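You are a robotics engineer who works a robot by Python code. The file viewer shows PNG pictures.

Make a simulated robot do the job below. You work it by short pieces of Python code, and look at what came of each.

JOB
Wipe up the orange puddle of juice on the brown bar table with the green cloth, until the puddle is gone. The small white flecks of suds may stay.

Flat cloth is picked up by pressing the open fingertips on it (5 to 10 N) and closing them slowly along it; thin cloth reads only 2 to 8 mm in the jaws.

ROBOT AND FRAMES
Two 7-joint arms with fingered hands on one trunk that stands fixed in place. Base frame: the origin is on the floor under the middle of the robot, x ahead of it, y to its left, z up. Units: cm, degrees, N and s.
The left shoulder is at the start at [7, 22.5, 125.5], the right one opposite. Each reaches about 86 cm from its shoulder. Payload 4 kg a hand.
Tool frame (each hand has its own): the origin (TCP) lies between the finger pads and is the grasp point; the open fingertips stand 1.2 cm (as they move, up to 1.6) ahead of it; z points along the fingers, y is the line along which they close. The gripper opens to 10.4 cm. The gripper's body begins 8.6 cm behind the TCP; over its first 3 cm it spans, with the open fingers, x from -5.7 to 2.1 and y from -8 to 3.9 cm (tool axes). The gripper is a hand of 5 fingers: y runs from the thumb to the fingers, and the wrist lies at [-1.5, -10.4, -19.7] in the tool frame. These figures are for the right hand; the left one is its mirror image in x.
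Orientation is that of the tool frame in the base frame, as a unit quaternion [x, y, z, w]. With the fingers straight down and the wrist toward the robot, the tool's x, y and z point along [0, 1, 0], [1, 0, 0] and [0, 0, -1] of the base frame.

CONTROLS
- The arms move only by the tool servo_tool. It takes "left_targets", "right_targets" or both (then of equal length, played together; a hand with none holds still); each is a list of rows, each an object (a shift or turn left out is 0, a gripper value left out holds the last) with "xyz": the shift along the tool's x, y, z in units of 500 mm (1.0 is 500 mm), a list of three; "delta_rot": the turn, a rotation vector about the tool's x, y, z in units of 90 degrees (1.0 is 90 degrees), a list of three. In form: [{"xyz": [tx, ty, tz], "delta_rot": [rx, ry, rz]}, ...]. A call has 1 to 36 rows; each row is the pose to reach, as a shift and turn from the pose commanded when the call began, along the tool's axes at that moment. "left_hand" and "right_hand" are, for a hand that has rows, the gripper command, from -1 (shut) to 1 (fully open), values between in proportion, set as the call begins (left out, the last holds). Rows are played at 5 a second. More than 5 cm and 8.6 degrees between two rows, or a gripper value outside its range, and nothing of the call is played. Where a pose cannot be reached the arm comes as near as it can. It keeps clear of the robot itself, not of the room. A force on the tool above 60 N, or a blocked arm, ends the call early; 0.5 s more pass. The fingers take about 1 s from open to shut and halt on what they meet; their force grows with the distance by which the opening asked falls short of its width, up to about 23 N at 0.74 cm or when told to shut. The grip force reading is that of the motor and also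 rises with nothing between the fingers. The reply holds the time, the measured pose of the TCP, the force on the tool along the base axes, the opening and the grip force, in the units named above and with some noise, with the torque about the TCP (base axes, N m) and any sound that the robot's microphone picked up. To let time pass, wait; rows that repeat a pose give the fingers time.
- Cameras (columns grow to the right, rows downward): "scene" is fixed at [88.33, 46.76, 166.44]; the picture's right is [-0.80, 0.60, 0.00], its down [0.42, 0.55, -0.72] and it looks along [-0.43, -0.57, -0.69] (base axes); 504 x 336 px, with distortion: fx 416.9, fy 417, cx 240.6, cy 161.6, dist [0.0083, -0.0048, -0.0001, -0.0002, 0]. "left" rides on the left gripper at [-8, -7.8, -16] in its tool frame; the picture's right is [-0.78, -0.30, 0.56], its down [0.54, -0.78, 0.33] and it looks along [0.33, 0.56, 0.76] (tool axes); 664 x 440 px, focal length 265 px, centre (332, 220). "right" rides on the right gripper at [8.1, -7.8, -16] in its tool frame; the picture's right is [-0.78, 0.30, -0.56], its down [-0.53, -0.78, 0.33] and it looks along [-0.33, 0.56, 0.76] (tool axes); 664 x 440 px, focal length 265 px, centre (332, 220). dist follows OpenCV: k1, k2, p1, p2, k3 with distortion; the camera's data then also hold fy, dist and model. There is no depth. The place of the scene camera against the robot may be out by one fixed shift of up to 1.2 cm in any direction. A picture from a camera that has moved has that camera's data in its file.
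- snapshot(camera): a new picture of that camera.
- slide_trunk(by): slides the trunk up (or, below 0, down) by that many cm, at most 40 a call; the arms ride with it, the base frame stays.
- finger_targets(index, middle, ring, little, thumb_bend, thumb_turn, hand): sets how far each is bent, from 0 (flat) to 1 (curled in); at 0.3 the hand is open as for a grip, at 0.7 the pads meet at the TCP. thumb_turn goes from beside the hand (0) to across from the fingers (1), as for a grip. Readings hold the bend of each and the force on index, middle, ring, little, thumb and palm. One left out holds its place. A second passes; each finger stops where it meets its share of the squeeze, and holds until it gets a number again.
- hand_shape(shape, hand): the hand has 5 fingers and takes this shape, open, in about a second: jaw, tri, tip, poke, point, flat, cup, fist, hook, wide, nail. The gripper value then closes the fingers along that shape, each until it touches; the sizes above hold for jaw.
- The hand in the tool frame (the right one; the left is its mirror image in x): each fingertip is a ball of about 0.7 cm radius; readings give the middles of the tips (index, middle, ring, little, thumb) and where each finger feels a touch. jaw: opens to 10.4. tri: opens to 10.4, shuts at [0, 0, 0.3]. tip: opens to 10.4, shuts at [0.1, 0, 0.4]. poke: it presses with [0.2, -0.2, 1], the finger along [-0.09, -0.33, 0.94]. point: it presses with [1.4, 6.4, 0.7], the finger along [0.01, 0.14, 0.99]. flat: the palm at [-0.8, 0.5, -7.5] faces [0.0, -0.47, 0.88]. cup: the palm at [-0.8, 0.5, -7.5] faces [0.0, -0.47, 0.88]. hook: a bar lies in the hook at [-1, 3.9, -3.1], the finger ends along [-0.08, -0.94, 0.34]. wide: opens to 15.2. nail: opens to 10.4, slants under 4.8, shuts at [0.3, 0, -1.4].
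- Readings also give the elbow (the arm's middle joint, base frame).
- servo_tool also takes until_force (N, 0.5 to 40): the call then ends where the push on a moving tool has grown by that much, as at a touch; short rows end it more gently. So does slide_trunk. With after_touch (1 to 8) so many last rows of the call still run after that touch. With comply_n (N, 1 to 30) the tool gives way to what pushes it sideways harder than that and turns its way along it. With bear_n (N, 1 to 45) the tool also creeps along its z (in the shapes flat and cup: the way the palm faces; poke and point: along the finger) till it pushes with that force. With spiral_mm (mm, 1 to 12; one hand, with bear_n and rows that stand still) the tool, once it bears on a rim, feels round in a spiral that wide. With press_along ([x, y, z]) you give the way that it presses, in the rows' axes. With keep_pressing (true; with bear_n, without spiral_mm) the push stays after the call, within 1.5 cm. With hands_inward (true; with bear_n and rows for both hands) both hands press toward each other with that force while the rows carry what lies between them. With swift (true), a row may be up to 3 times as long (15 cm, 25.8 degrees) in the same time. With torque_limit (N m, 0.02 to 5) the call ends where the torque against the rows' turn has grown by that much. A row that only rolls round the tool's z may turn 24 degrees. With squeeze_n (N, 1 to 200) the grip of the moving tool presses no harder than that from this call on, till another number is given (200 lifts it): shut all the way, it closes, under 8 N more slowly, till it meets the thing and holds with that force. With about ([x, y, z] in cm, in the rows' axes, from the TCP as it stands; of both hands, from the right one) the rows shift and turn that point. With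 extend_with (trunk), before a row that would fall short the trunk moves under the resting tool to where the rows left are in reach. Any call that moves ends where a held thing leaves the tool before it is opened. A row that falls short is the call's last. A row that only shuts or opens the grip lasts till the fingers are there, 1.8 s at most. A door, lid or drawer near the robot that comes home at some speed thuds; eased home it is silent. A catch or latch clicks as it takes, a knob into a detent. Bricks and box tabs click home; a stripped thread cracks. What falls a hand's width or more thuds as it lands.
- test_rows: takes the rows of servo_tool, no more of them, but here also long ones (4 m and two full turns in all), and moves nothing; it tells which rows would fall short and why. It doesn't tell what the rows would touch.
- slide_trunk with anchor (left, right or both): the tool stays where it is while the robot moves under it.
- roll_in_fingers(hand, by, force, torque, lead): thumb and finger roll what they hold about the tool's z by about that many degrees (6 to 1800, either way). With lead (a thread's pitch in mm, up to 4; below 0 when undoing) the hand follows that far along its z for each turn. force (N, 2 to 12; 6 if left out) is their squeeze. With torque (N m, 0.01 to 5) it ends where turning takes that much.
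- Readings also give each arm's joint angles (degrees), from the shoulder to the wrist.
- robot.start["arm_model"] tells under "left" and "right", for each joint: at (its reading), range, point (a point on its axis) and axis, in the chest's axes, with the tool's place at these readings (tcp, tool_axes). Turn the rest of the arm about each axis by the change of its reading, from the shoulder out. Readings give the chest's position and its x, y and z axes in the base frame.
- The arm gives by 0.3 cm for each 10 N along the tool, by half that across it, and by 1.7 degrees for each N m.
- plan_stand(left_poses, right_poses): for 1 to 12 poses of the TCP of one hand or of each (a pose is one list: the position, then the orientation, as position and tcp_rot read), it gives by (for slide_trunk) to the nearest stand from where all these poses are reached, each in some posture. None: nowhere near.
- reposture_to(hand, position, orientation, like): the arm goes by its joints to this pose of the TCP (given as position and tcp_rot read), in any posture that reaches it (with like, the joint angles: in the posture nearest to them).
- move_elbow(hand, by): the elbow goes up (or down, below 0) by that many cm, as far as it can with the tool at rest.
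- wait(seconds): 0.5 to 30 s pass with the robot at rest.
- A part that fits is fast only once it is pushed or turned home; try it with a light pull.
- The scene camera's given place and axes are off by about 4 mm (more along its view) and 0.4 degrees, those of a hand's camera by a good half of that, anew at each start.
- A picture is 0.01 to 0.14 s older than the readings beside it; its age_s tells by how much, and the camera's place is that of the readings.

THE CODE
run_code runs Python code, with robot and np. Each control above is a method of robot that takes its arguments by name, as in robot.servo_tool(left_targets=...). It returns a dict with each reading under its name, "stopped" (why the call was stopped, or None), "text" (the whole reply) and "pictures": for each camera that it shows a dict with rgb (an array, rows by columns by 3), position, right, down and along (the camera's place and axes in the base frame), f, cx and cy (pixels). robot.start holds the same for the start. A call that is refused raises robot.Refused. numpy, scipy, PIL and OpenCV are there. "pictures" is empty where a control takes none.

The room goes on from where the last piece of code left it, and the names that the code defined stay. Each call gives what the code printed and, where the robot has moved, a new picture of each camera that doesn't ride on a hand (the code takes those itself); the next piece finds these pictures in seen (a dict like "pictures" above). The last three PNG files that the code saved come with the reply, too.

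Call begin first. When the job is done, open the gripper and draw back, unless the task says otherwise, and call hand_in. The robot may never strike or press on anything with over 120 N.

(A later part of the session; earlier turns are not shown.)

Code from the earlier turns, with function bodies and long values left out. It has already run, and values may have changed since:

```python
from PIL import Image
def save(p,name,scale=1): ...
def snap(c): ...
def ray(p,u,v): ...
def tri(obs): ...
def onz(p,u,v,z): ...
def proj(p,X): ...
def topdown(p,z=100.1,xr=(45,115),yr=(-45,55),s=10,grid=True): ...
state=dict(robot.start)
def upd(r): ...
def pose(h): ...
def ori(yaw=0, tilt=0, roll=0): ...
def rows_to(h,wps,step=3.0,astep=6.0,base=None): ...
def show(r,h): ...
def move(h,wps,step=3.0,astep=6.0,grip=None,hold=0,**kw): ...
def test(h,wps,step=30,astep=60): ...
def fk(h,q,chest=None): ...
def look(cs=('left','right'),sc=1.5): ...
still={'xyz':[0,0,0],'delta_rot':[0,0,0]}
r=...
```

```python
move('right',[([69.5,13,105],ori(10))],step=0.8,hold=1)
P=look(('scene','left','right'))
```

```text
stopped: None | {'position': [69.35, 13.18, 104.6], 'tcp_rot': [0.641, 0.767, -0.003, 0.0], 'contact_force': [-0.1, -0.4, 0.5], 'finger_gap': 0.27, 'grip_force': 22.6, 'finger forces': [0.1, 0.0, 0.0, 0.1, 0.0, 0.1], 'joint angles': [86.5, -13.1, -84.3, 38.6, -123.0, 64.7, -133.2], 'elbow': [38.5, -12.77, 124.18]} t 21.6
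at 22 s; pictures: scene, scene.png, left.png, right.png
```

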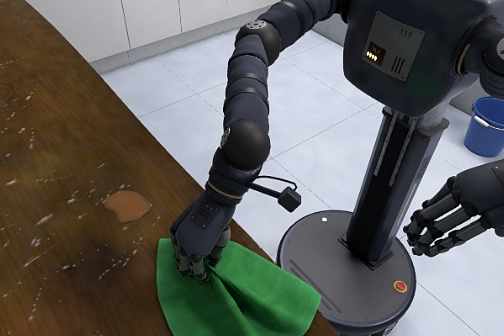

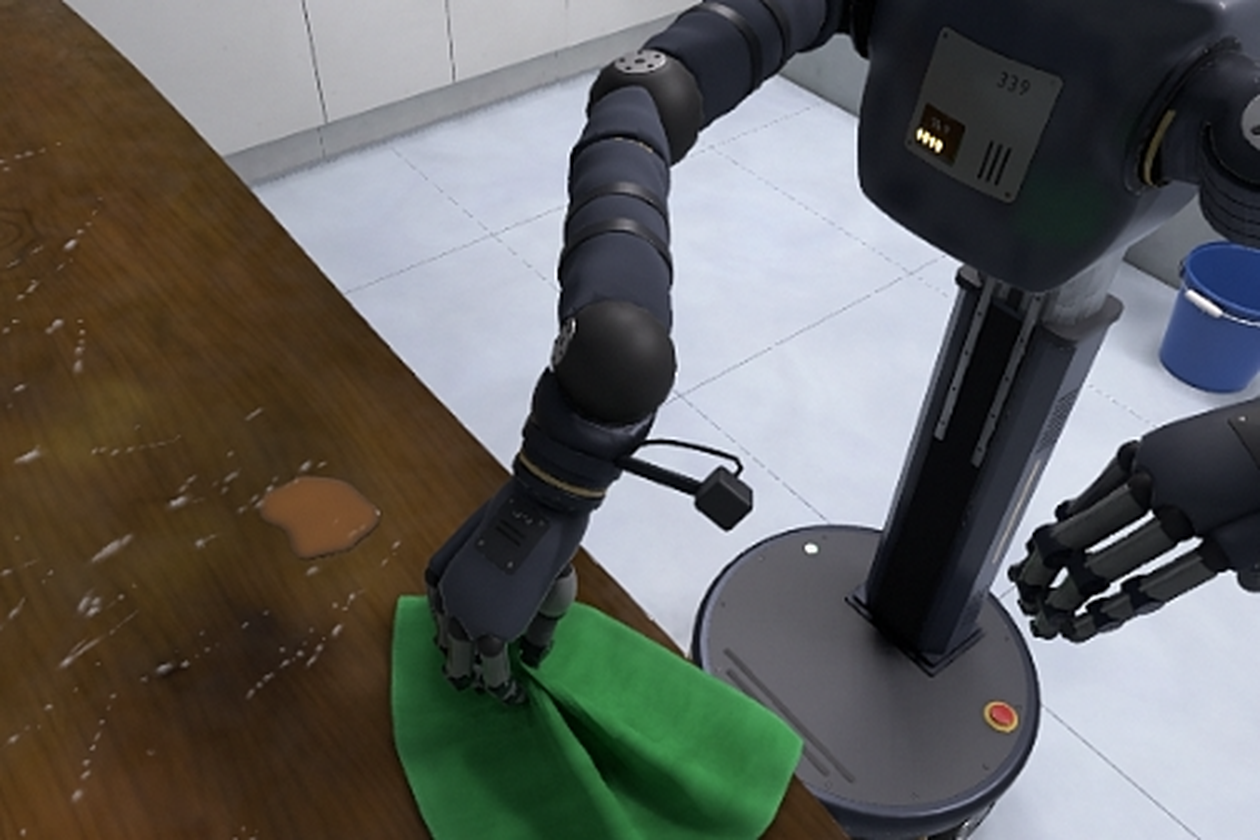

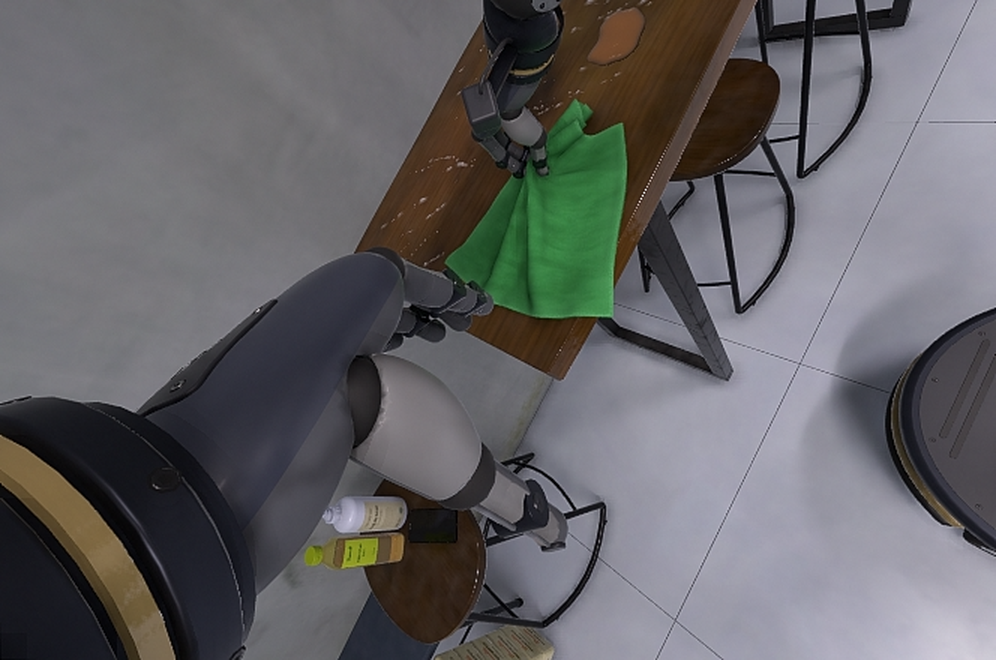

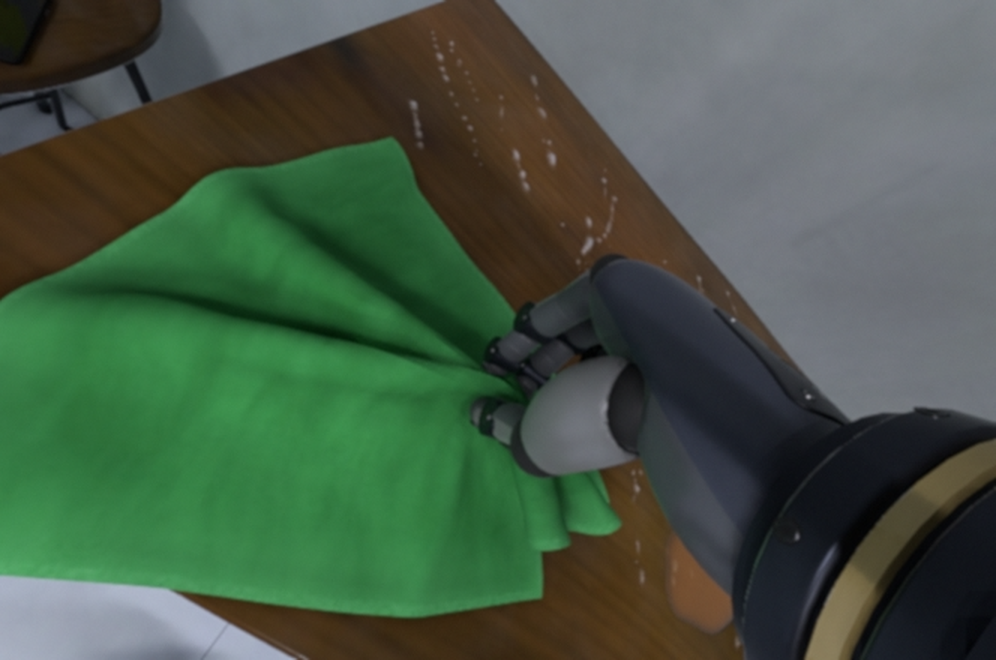

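```python
move('right',[([73,-4,104],ori(10))],step=1.5,hold=1)
move('right',[([73,-4,100.5],ori(10))],step=0.4,until_force=3)
P=look(('scene','left','right'))
```

```text
stopped: None | {'position': [73.21, -4.1, 103.87], 'tcp_rot': [0.642, 0.767, 0.001, -0.001], 'contact_force': [0.1, 0.1, 0.0], 'finger_gap': 0.27, 'grip_force': 23.0, 'finger forces': [0.1, 0.0, 0.0, 0.0, 0.0, 0.0], 'joint angles': [85.0, 12.3, -83.8, 56.8, -119.2, 61.4, -140.6], 'elbow': [39.72, -27.77, 123.04]} t 24.7
stopped: stopped in row 9 (right hand): the force on the tool changed by as much as was asked; the commanded pose now lies on the row's line, as far along as the tool got | {'position': [72.97, -4.02, 101.6], 'tcp_rot': [0.642, 0.767, 0.0, -0.001], 'contact_force': [0.9, 0.8, 1.9], 'finger_gap': 0.28, 'grip_force': 22.9, 'finger forces': [0.0, 0.1, 0.0, 0.0, 0.0, 0.0], 'joint angles': [82.2, 12.4, -83.5, 57.1, -121.8, 59.9, -139.6], 'elbow': [39.55, -27.5, 121.6]} t 27.0
at 27 s; pictures: scene, scene.png, left.png, right.png
```

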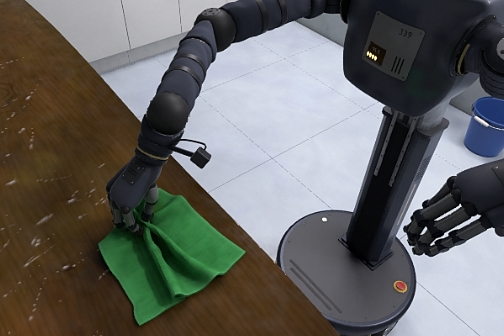

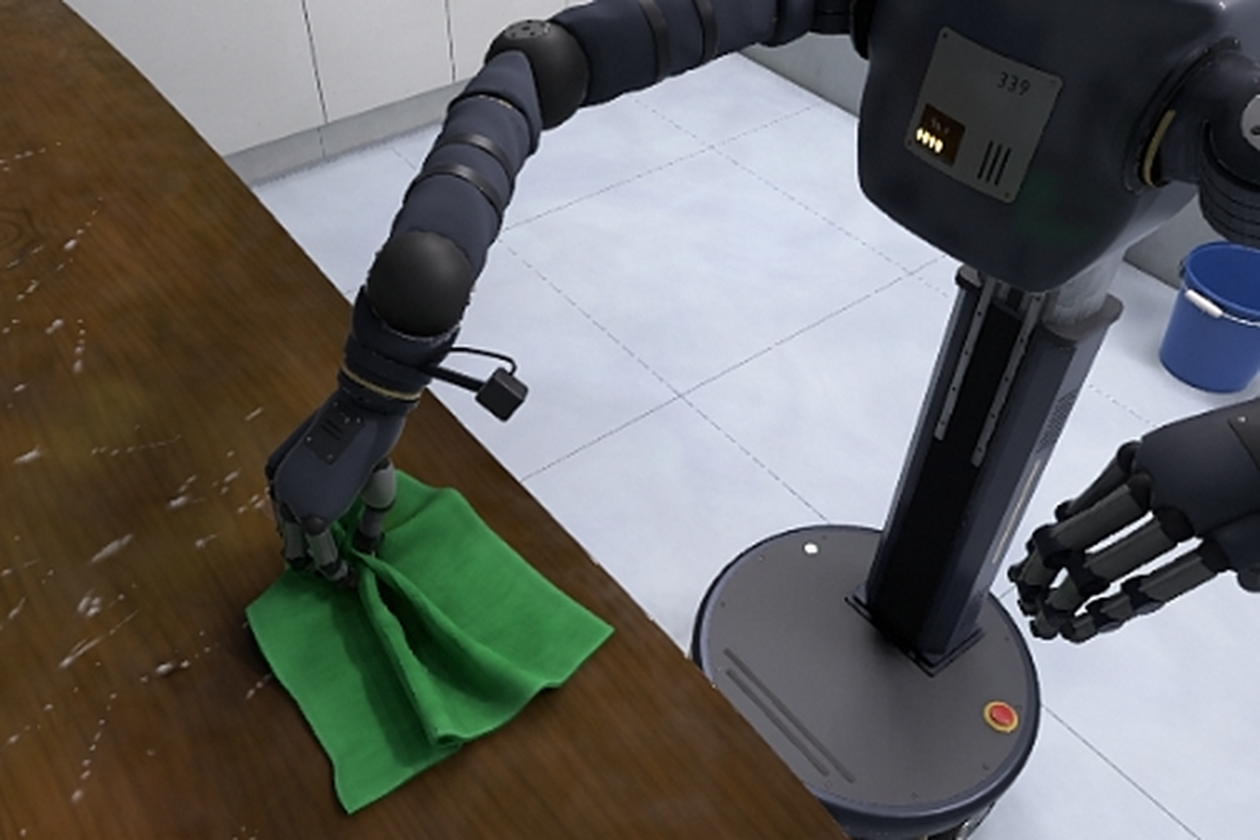

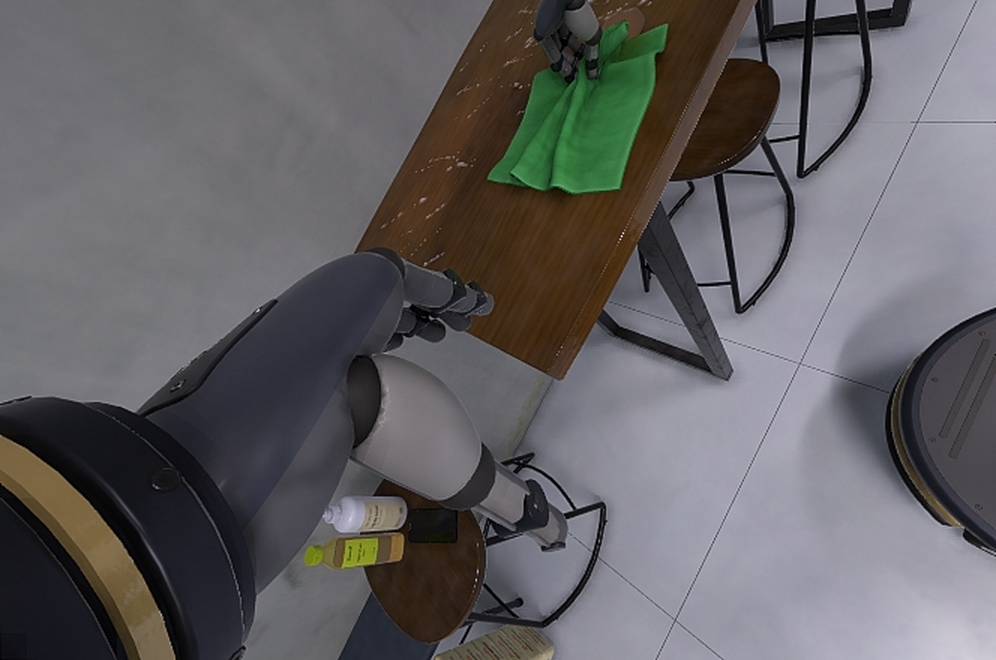

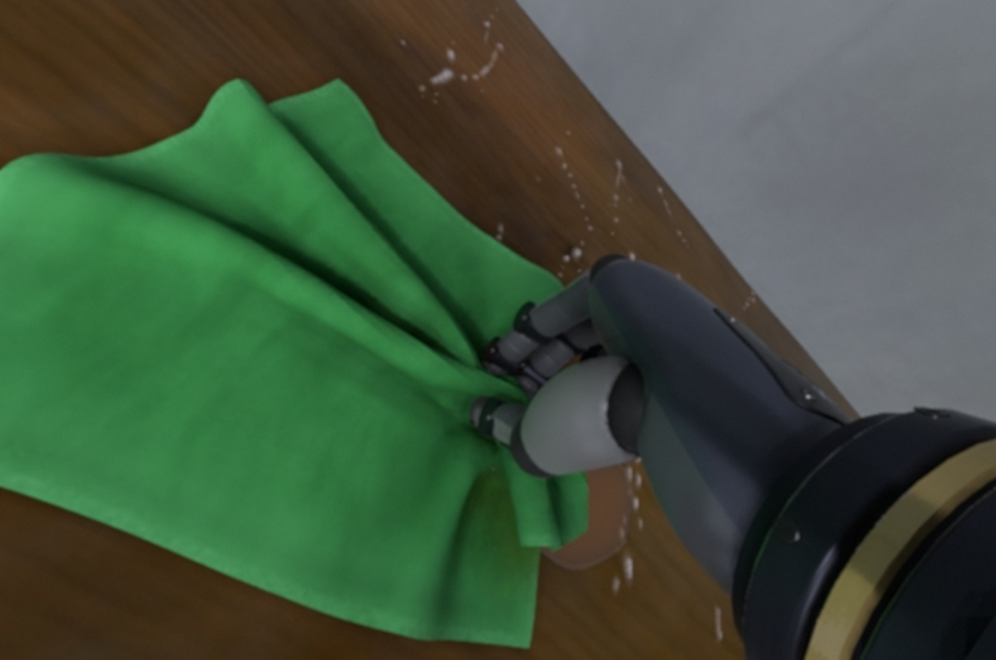

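```python
z=state['right_position'][2]
r=move('right',[([73,-20,z],ori(10))],step=0.6,bear_n=5)
P=look(('scene','left','right'))
```

```text
stopped: None | {'position': [72.92, -19.65, 101.41], 'tcp_rot': [0.643, 0.766, 0.001, 0.002], 'contact_force': [0.9, 2.5, 4.8], 'finger_gap': 0.28, 'grip_force': 22.9, 'finger forces': [0.1, 0.0, 0.1, 0.1, 0.0, 0.0], 'joint angles': [80.9, 31.7, -81.7, 64.9, -114.9, 55.9, -152.2], 'elbow': [36.04, -38.06, 121.37]} t 33.0
at 33 s; pictures: scene, scene.png, left.png, right.png
```

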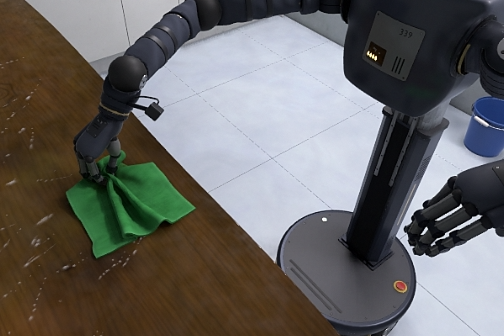

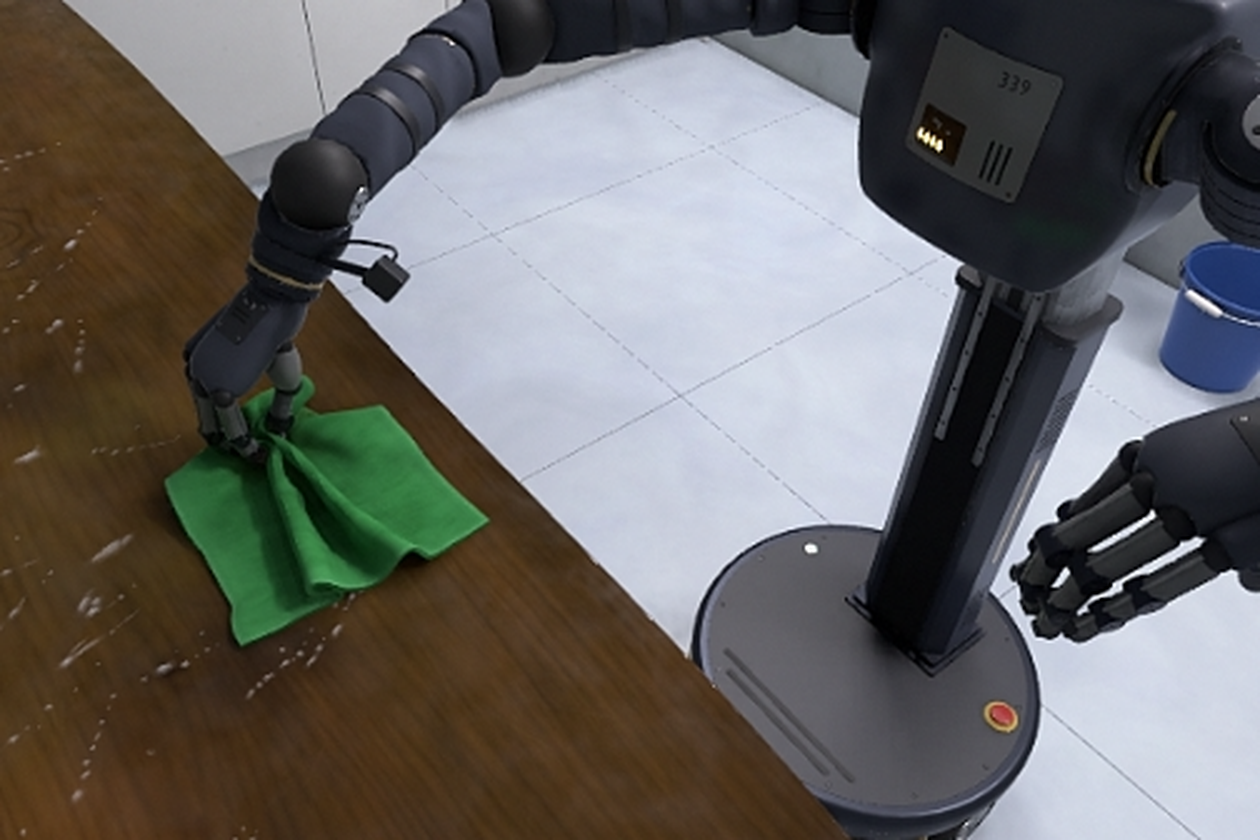

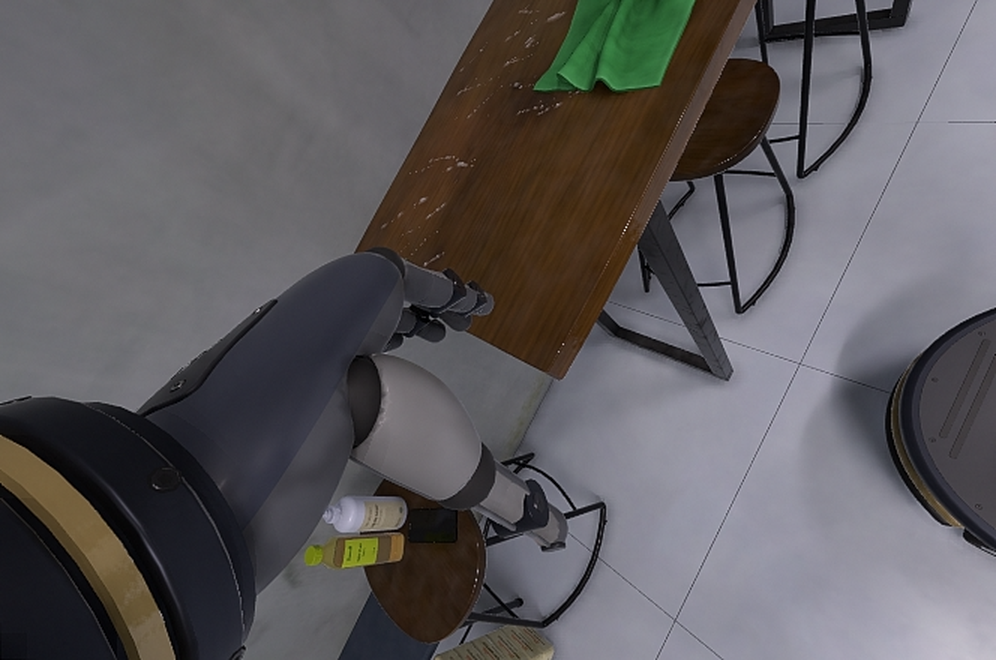

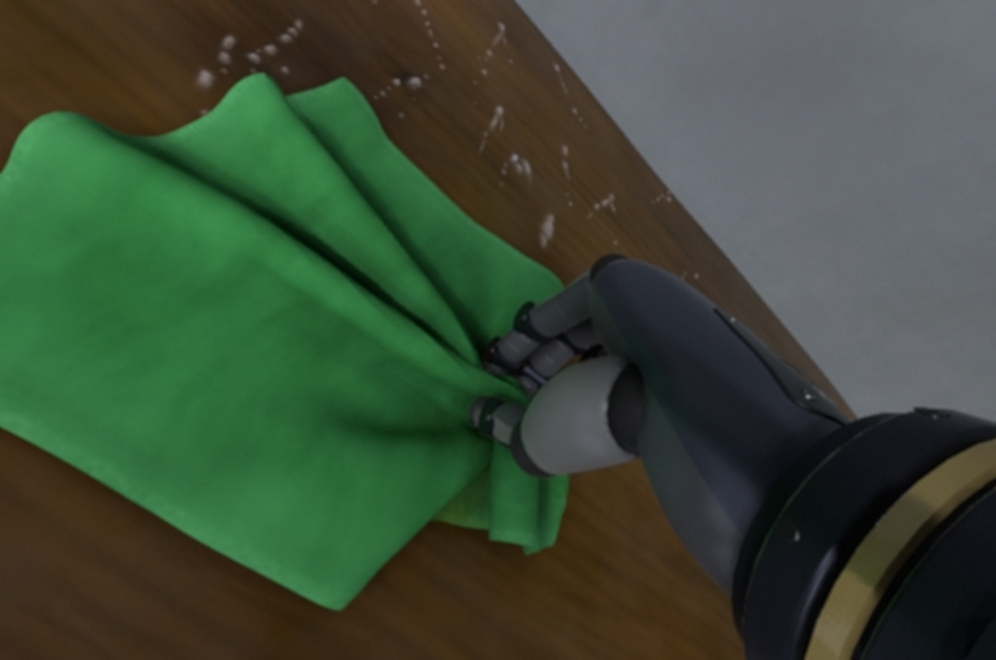

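```python
z=state['right_position'][2]
test('right',[([73,-38,z],ori(0))])
r=move('right',[([73,-38,z],ori(0))],step=0.8,bear_n=4)
P=look(('scene','right'))
Image.fromarray(topdown(P['scene'],xr=(55,95),yr=(-45,15),s=16)).save('t.png')
```

```text
every row is in reach
right fingertips at the last pose, as now bent (base frame): [[74.0, -37.6, 100.6], [73.8, -39.5, 100.7], [73.3, -41.0, 101.0], [73.5, -42.6, 102.2], [72.4, -38.1, 100.8]]
stopped: None | {'position': [73.02, -38.18, 101.18], 'tcp_rot': [0.707, 0.708, 0.001, 0.001], 'contact_force': [0.2, 2.0, 4.2], 'finger_gap': 0.28, 'grip_force': 23.0, 'finger forces': [0.0, 0.1, 0.0, 0.0, 0.1, 0.0], 'joint angles': [79.7, 43.7, -78.4, 55.7, -106.9, 53.2, -165.9], 'elbow': [31.85, -43.76, 121.45]} t 38.1
at 38 s; pictures: scene, scene.png, right.png, t.png
```

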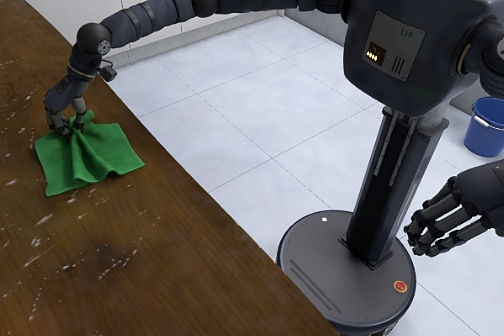

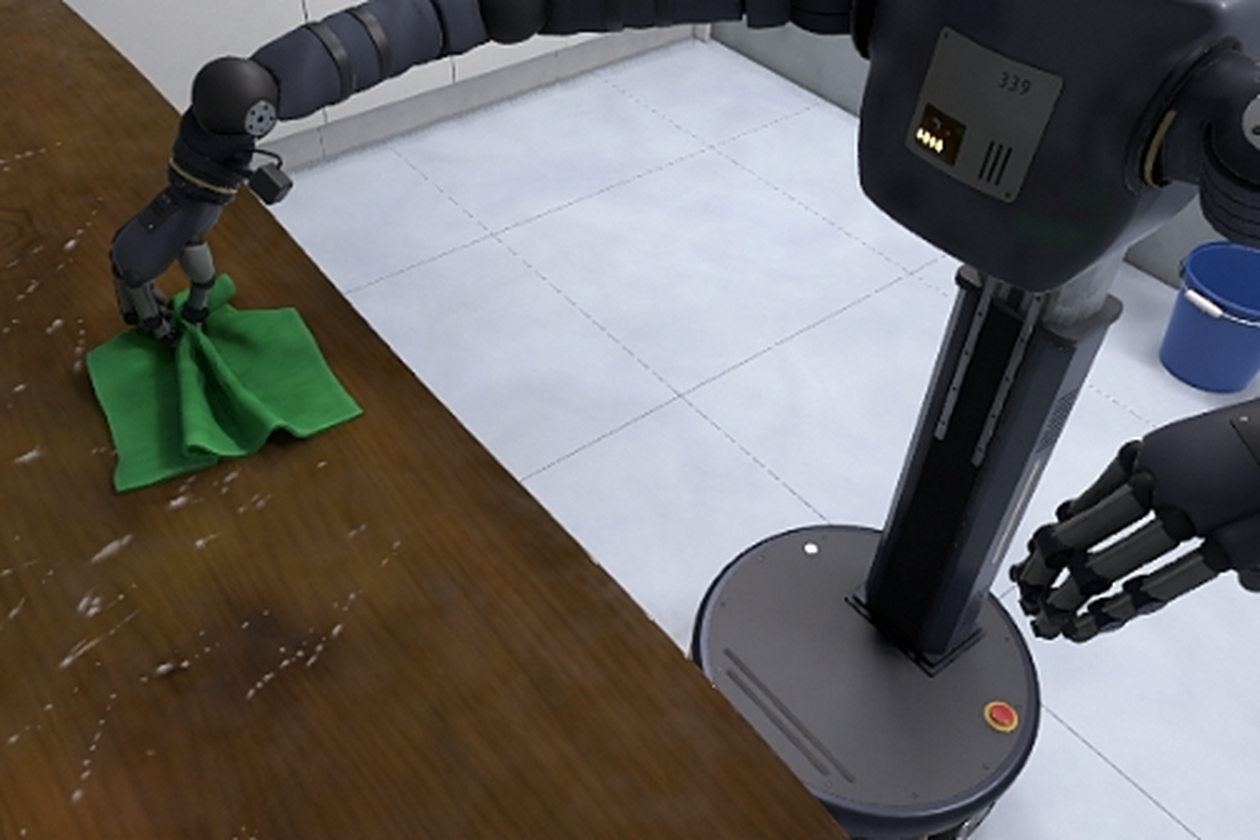

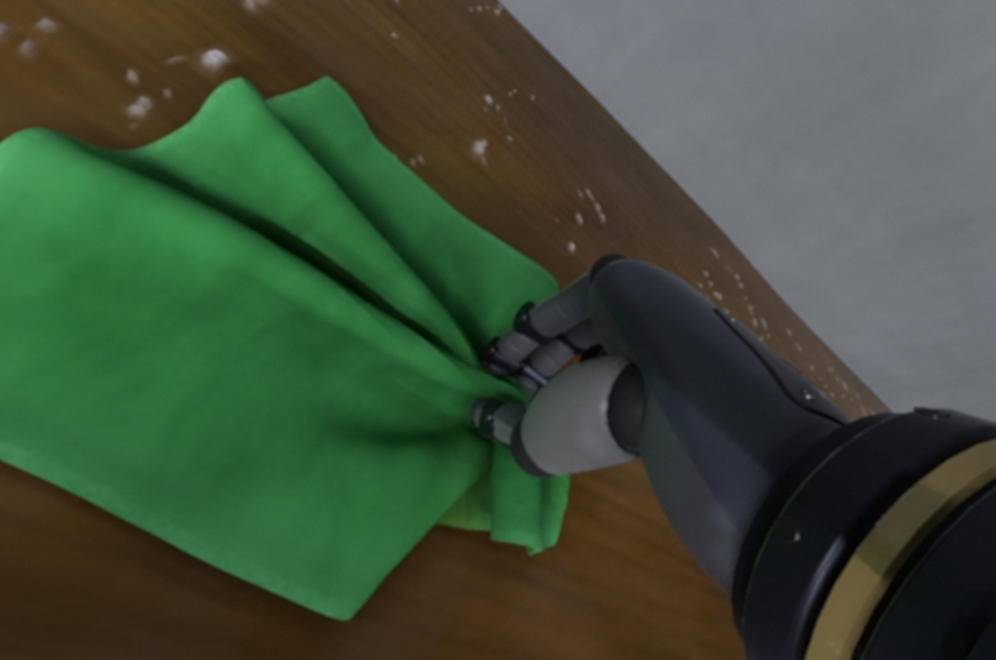

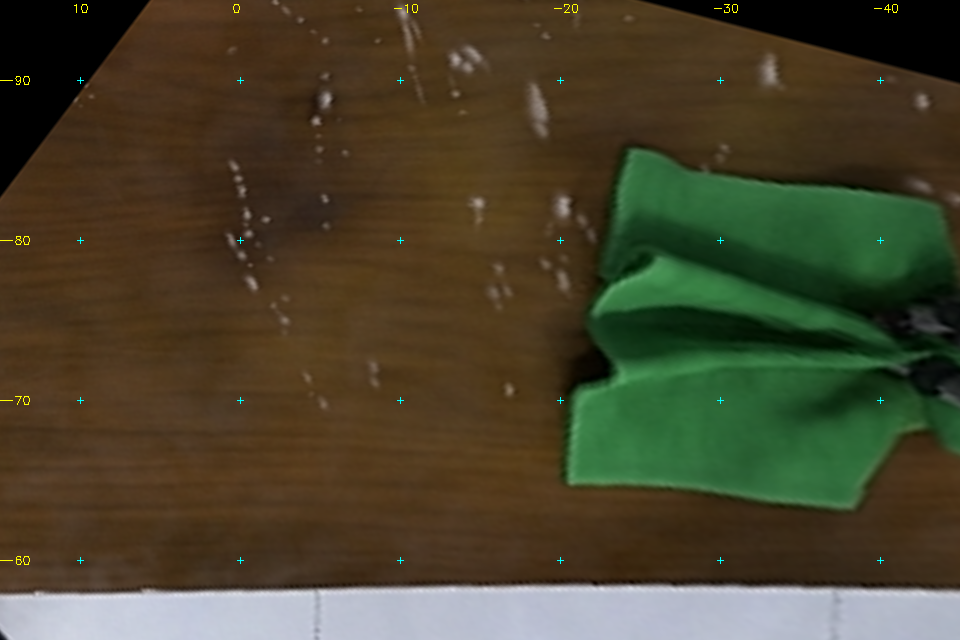

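```python
test('left',[([62,10,115],ori(-40))])
```

```text
every row is in reach
left fingertips at the last pose, as now bent (base frame): [[66.2, 5.8, 114.6], [67.3, 7.0, 114.5], [68.5, 8.3, 114.9], [69.2, 9.6, 116.8], [57.6, 13.8, 114.7]]
at 38 s; pictures: scene
```

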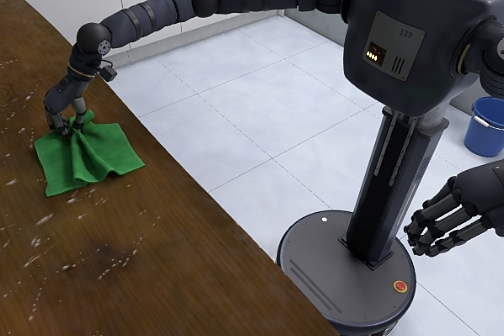

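```python
move('left',[([64,3,110],ori(-40))],hold=2)
P=look(('left',),sc=2)
Image.fromarray(topdown(P['left'],xr=(58,90),yr=(-35,10),s=24)).save('t.png')
```

```text
stopped: None | {'position': [64.1, 2.99, 109.88], 'tcp_rot': [0.906, 0.424, 0.0, -0.001], 'contact_force': [0.0, 0.4, 0.0], 'finger_gap': 10.38, 'grip_force': 0.1, 'finger forces': [0.1, 0.0, 0.0, 0.0, 0.0, 0.0], 'joint angles': [70.0, 16.9, -49.9, 79.9, 56.4, -81.2, 8.2], 'elbow': [37.67, 30.77, 116.09]} t 41.7
at 42 s; pictures: scene, left.png, t.png
```

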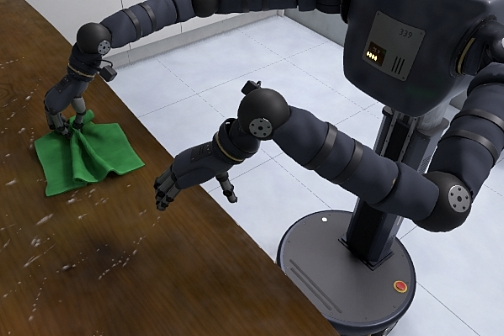

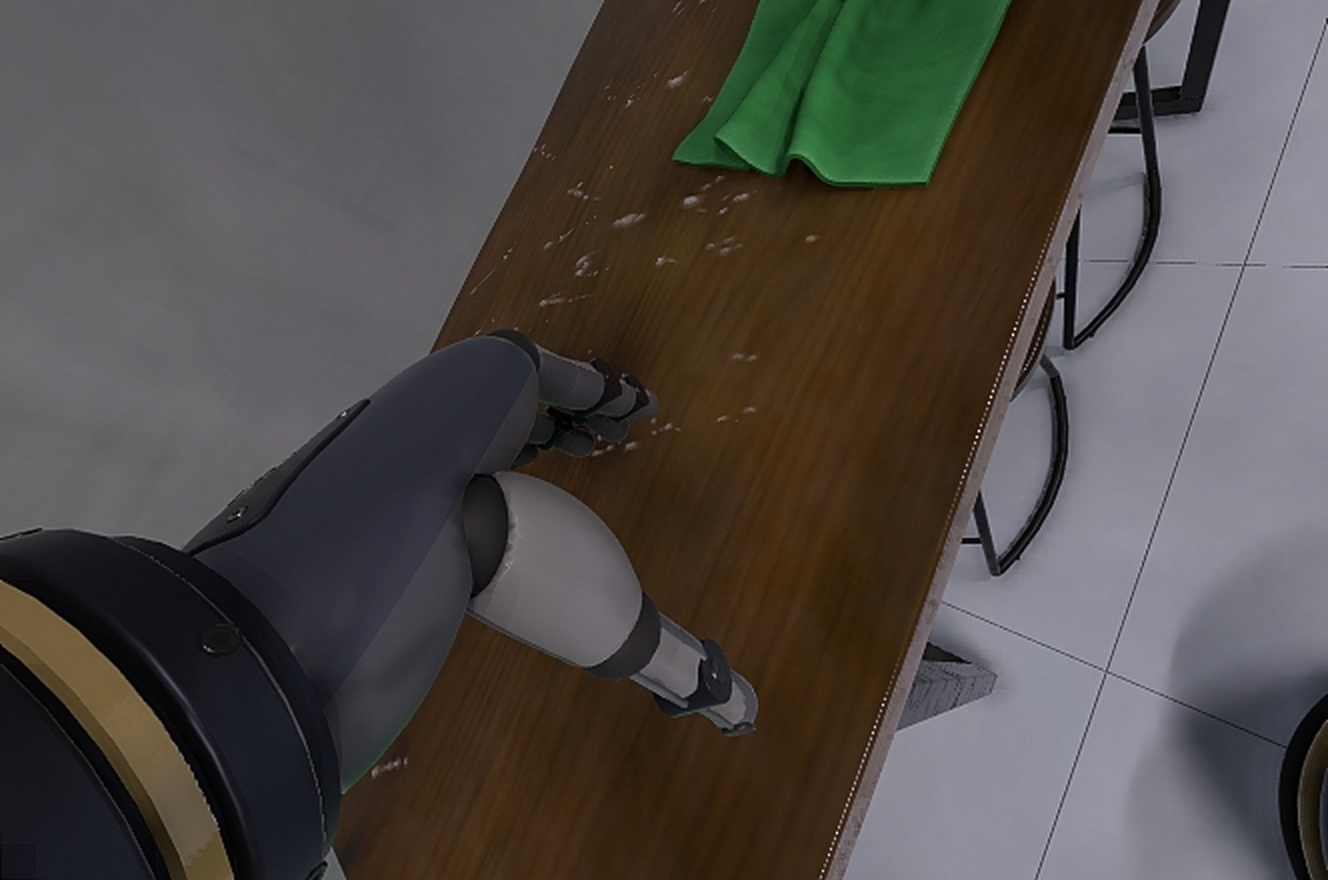

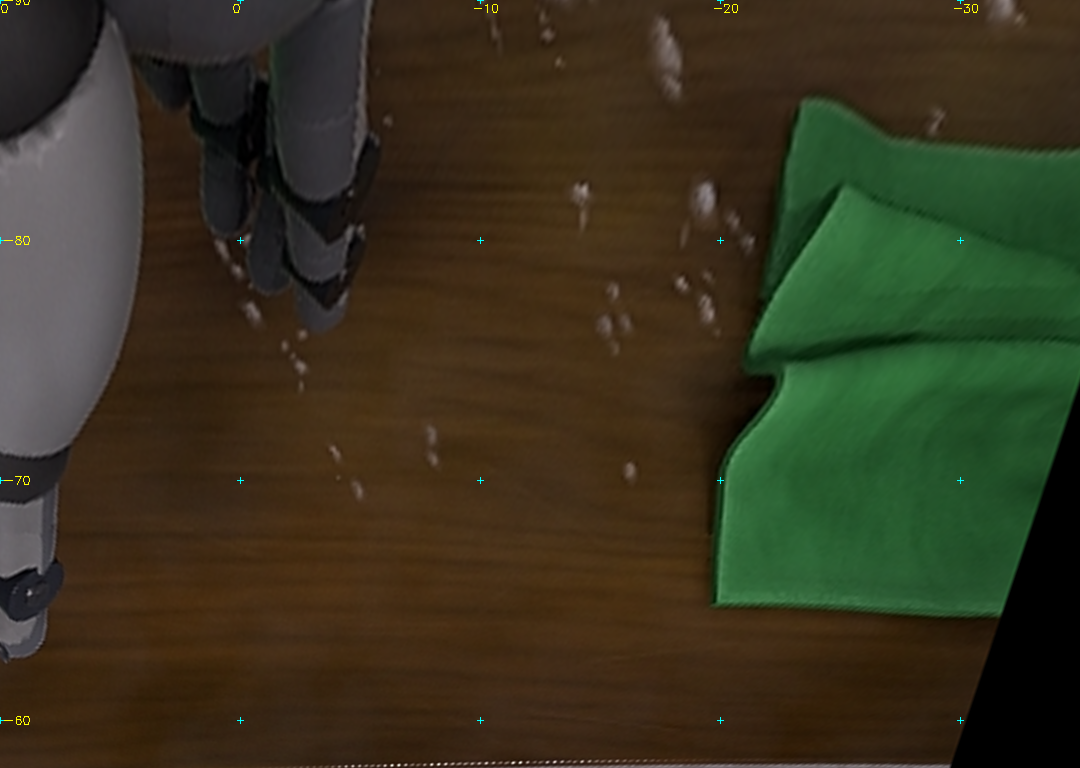

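```python
move('left',[([55,22,118],ori(-38)),([46,37,122],ori(-35))])
z=state['right_position'][2]
r=move('right',[([71,-20,z],ori(10))],step=0.8,bear_n=4)
P=look(('scene','right'))
```

```text
stopped: None | {'position': [46.01, 37.07, 122.08], 'tcp_rot': [0.887, 0.461, 0.001, 0.0], 'contact_force': [-0.2, 0.3, 0.1], 'finger_gap': 10.38, 'grip_force': 0.1, 'finger forces': [0.0, 0.0, 0.1, 0.1, 0.1, 0.0], 'joint angles': [56.3, 71.7, -17.0, 106.8, 95.0, -94.8, -4.7], 'elbow': [16.99, 53.63, 121.0]} t 45.1
stopped: None | {'position': [71.12, -20.39, 101.24], 'tcp_rot': [0.645, 0.764, -0.001, 0.0], 'contact_force': [-0.3, -2.4, 3.3], 'finger_gap': 0.28, 'grip_force': 22.8, 'finger forces': [0.0, 0.1, 0.0, 0.0, 0.1, 0.1], 'joint angles': [80.6, 35.3, -81.8, 71.4, -116.3, 57.5, -148.6], 'elbow': [34.42, -40.09, 121.55]} t 50.1
at 50 s; pictures: scene, scene.png, right.png
```

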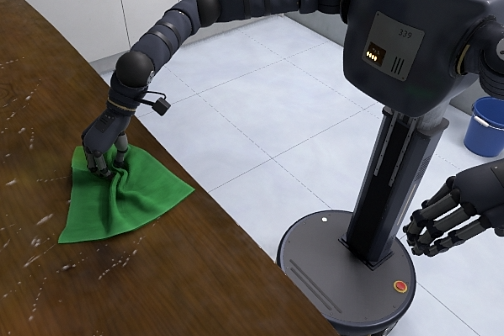

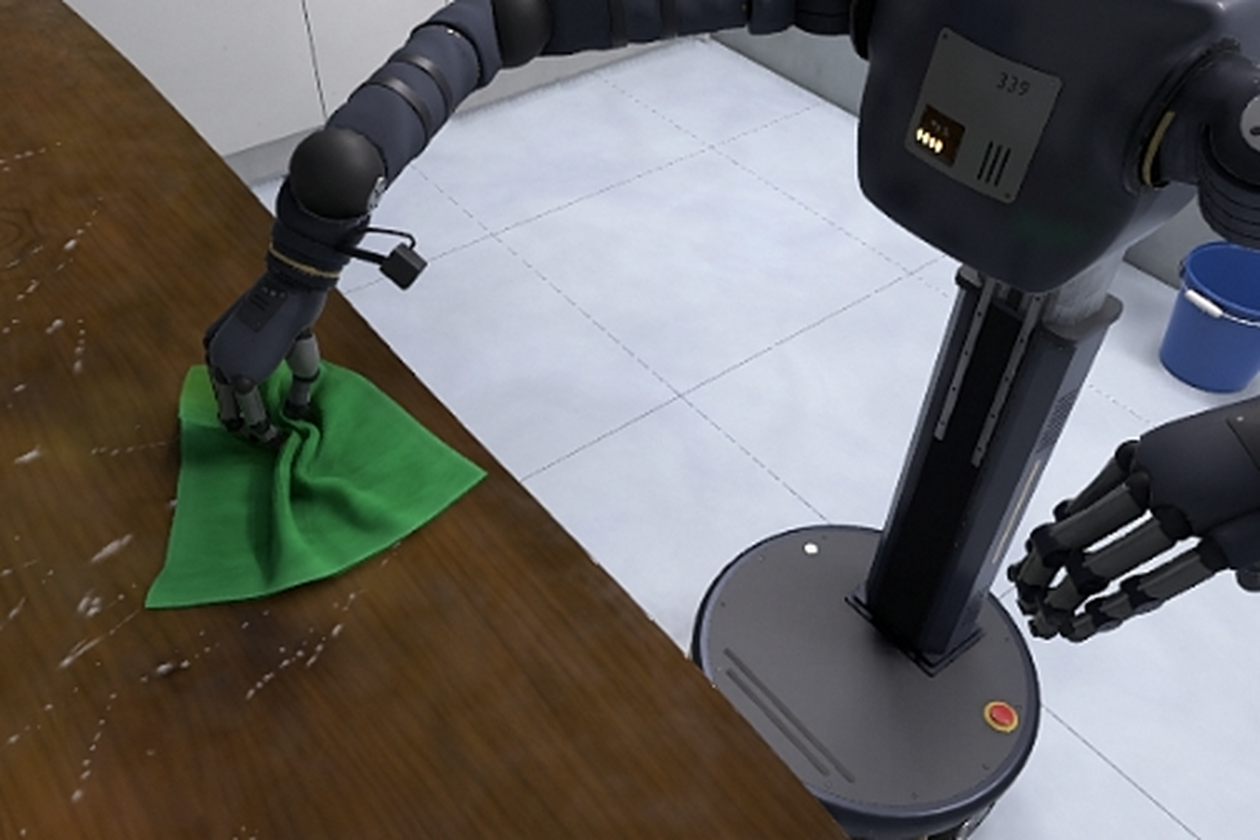

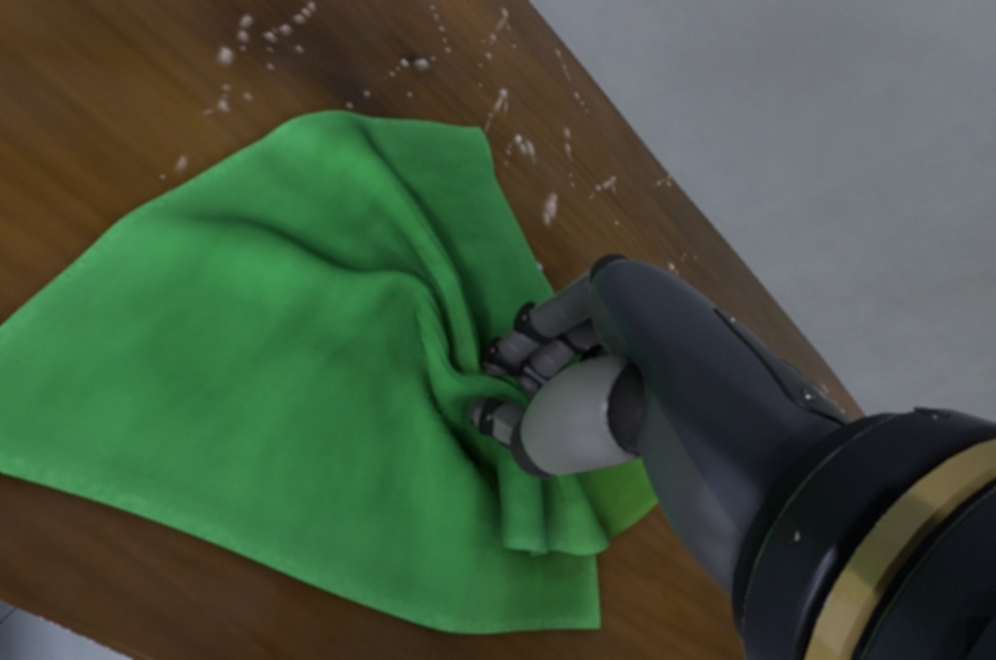

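```python
z=state['right_position'][2]
r=move('right',[([76,-16,z],ori(10)),([70,-13.5,z],ori(10)),([76,-11,z],ori(10)),([70,-8,z],ori(10)),([75,-4,z],ori(10))],step=1.1,bear_n=5)
P=look(('scene','right'))
```

```text
stopped: None | {'position': [74.86, -3.82, 101.38], 'tcp_rot': [0.642, 0.767, 0.0, -0.001], 'contact_force': [-1.5, -1.3, 3.8], 'finger_gap': 0.27, 'grip_force': 22.6, 'finger forces': [0.1, 0.0, 0.1, 0.0, 0.1, 0.0], 'joint angles': [83.1, 8.4, -84.2, 48.1, -118.7, 57.5, -144.5], 'elbow': [39.77, -25.49, 121.97]} t 56.8
at 57 s; pictures: scene, scene.png, right.png
```

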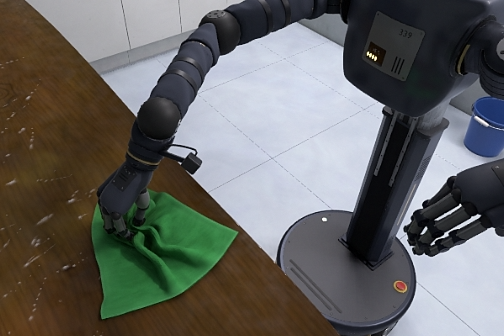

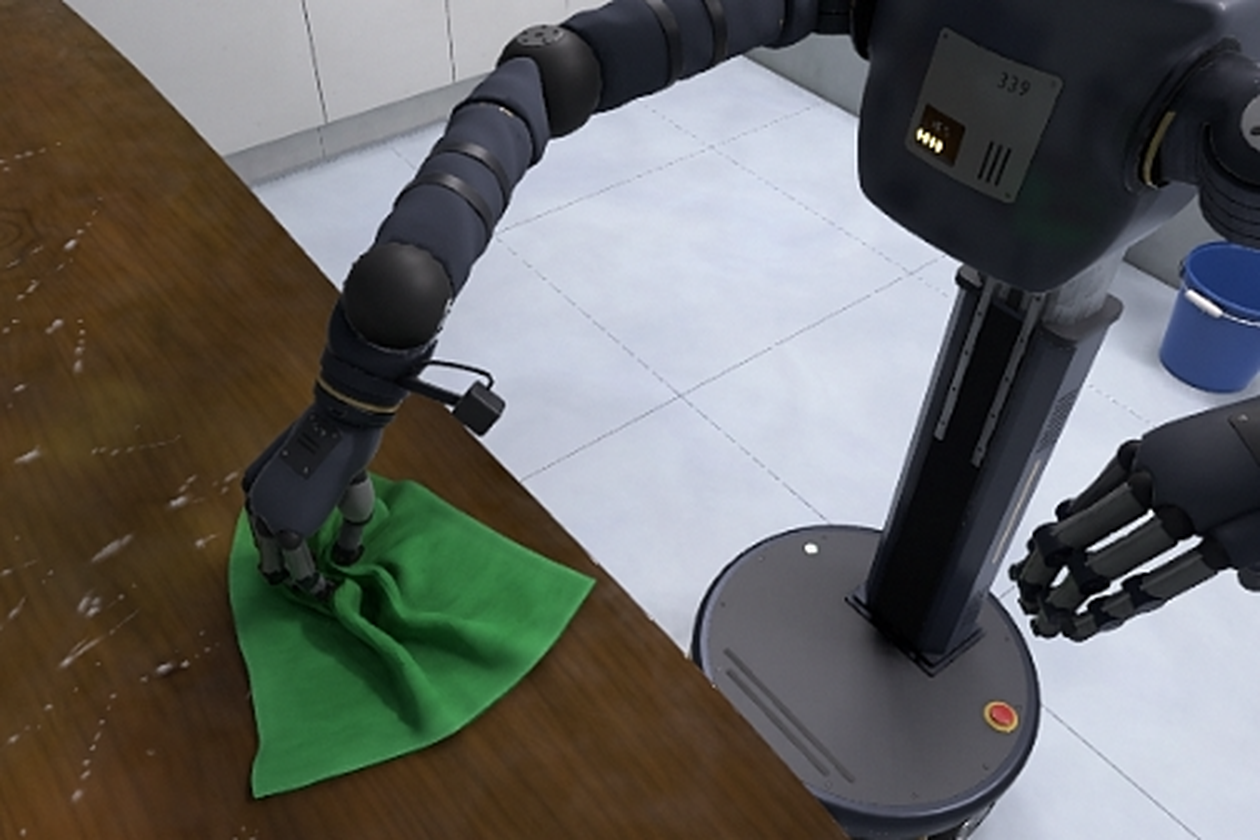

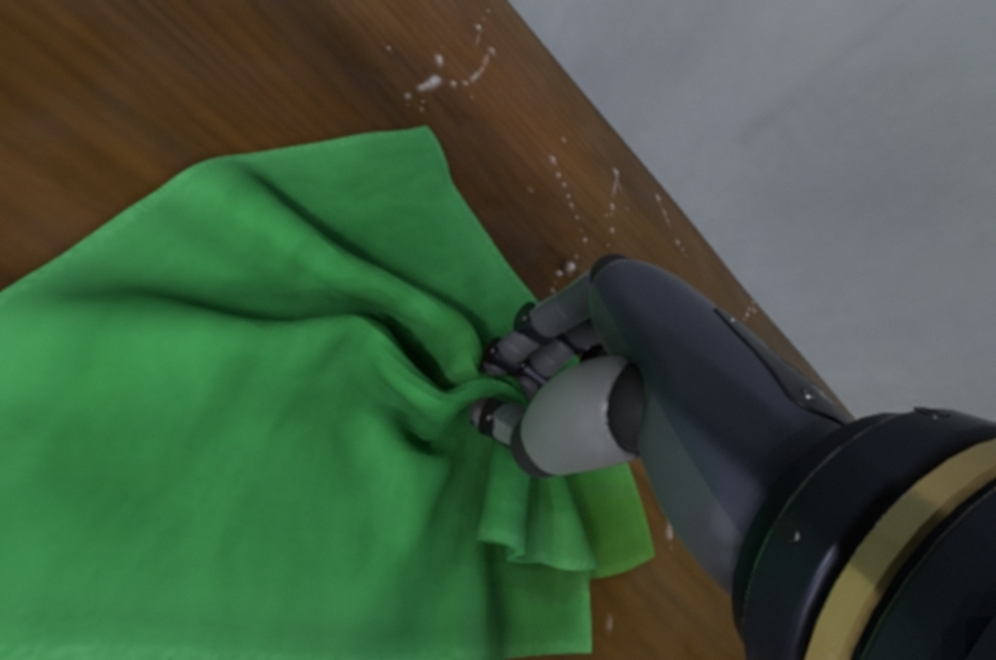

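```python
z=state['right_position'][2]
test('right',[([70.3,13.5,z],ori(10))])
r=move('right',[([70.3,13.5,z],ori(10))],step=0.8,bear_n=2.5,hold=1)
P=look(('scene','left'))
Image.fromarray(topdown(P['left'])).save('t.png')
```

```text
every row is in reach
right fingertips at the last pose, as now bent (base frame): [[71.1, 14.4, 100.6], [71.2, 12.5, 100.7], [71.0, 10.9, 100.9], [71.5, 9.4, 102.2], [69.6, 13.5, 100.8]]
stopped: None | {'position': [70.34, 13.47, 101.36], 'tcp_rot': [0.643, 0.766, 0.0, -0.001], 'contact_force': [-0.3, -1.9, 2.9], 'finger_gap': 0.25, 'grip_force': 22.9, 'finger forces': [0.1, 0.0, 0.0, 0.0, 0.1, 0.1], 'joint angles': [84.3, -16.3, -87.4, 31.2, -121.5, 59.3, -135.0], 'elbow': [38.13, -11.3, 122.54]} t 61.8
at 62 s; pictures: scene, scene.png, left.png, t.png
```

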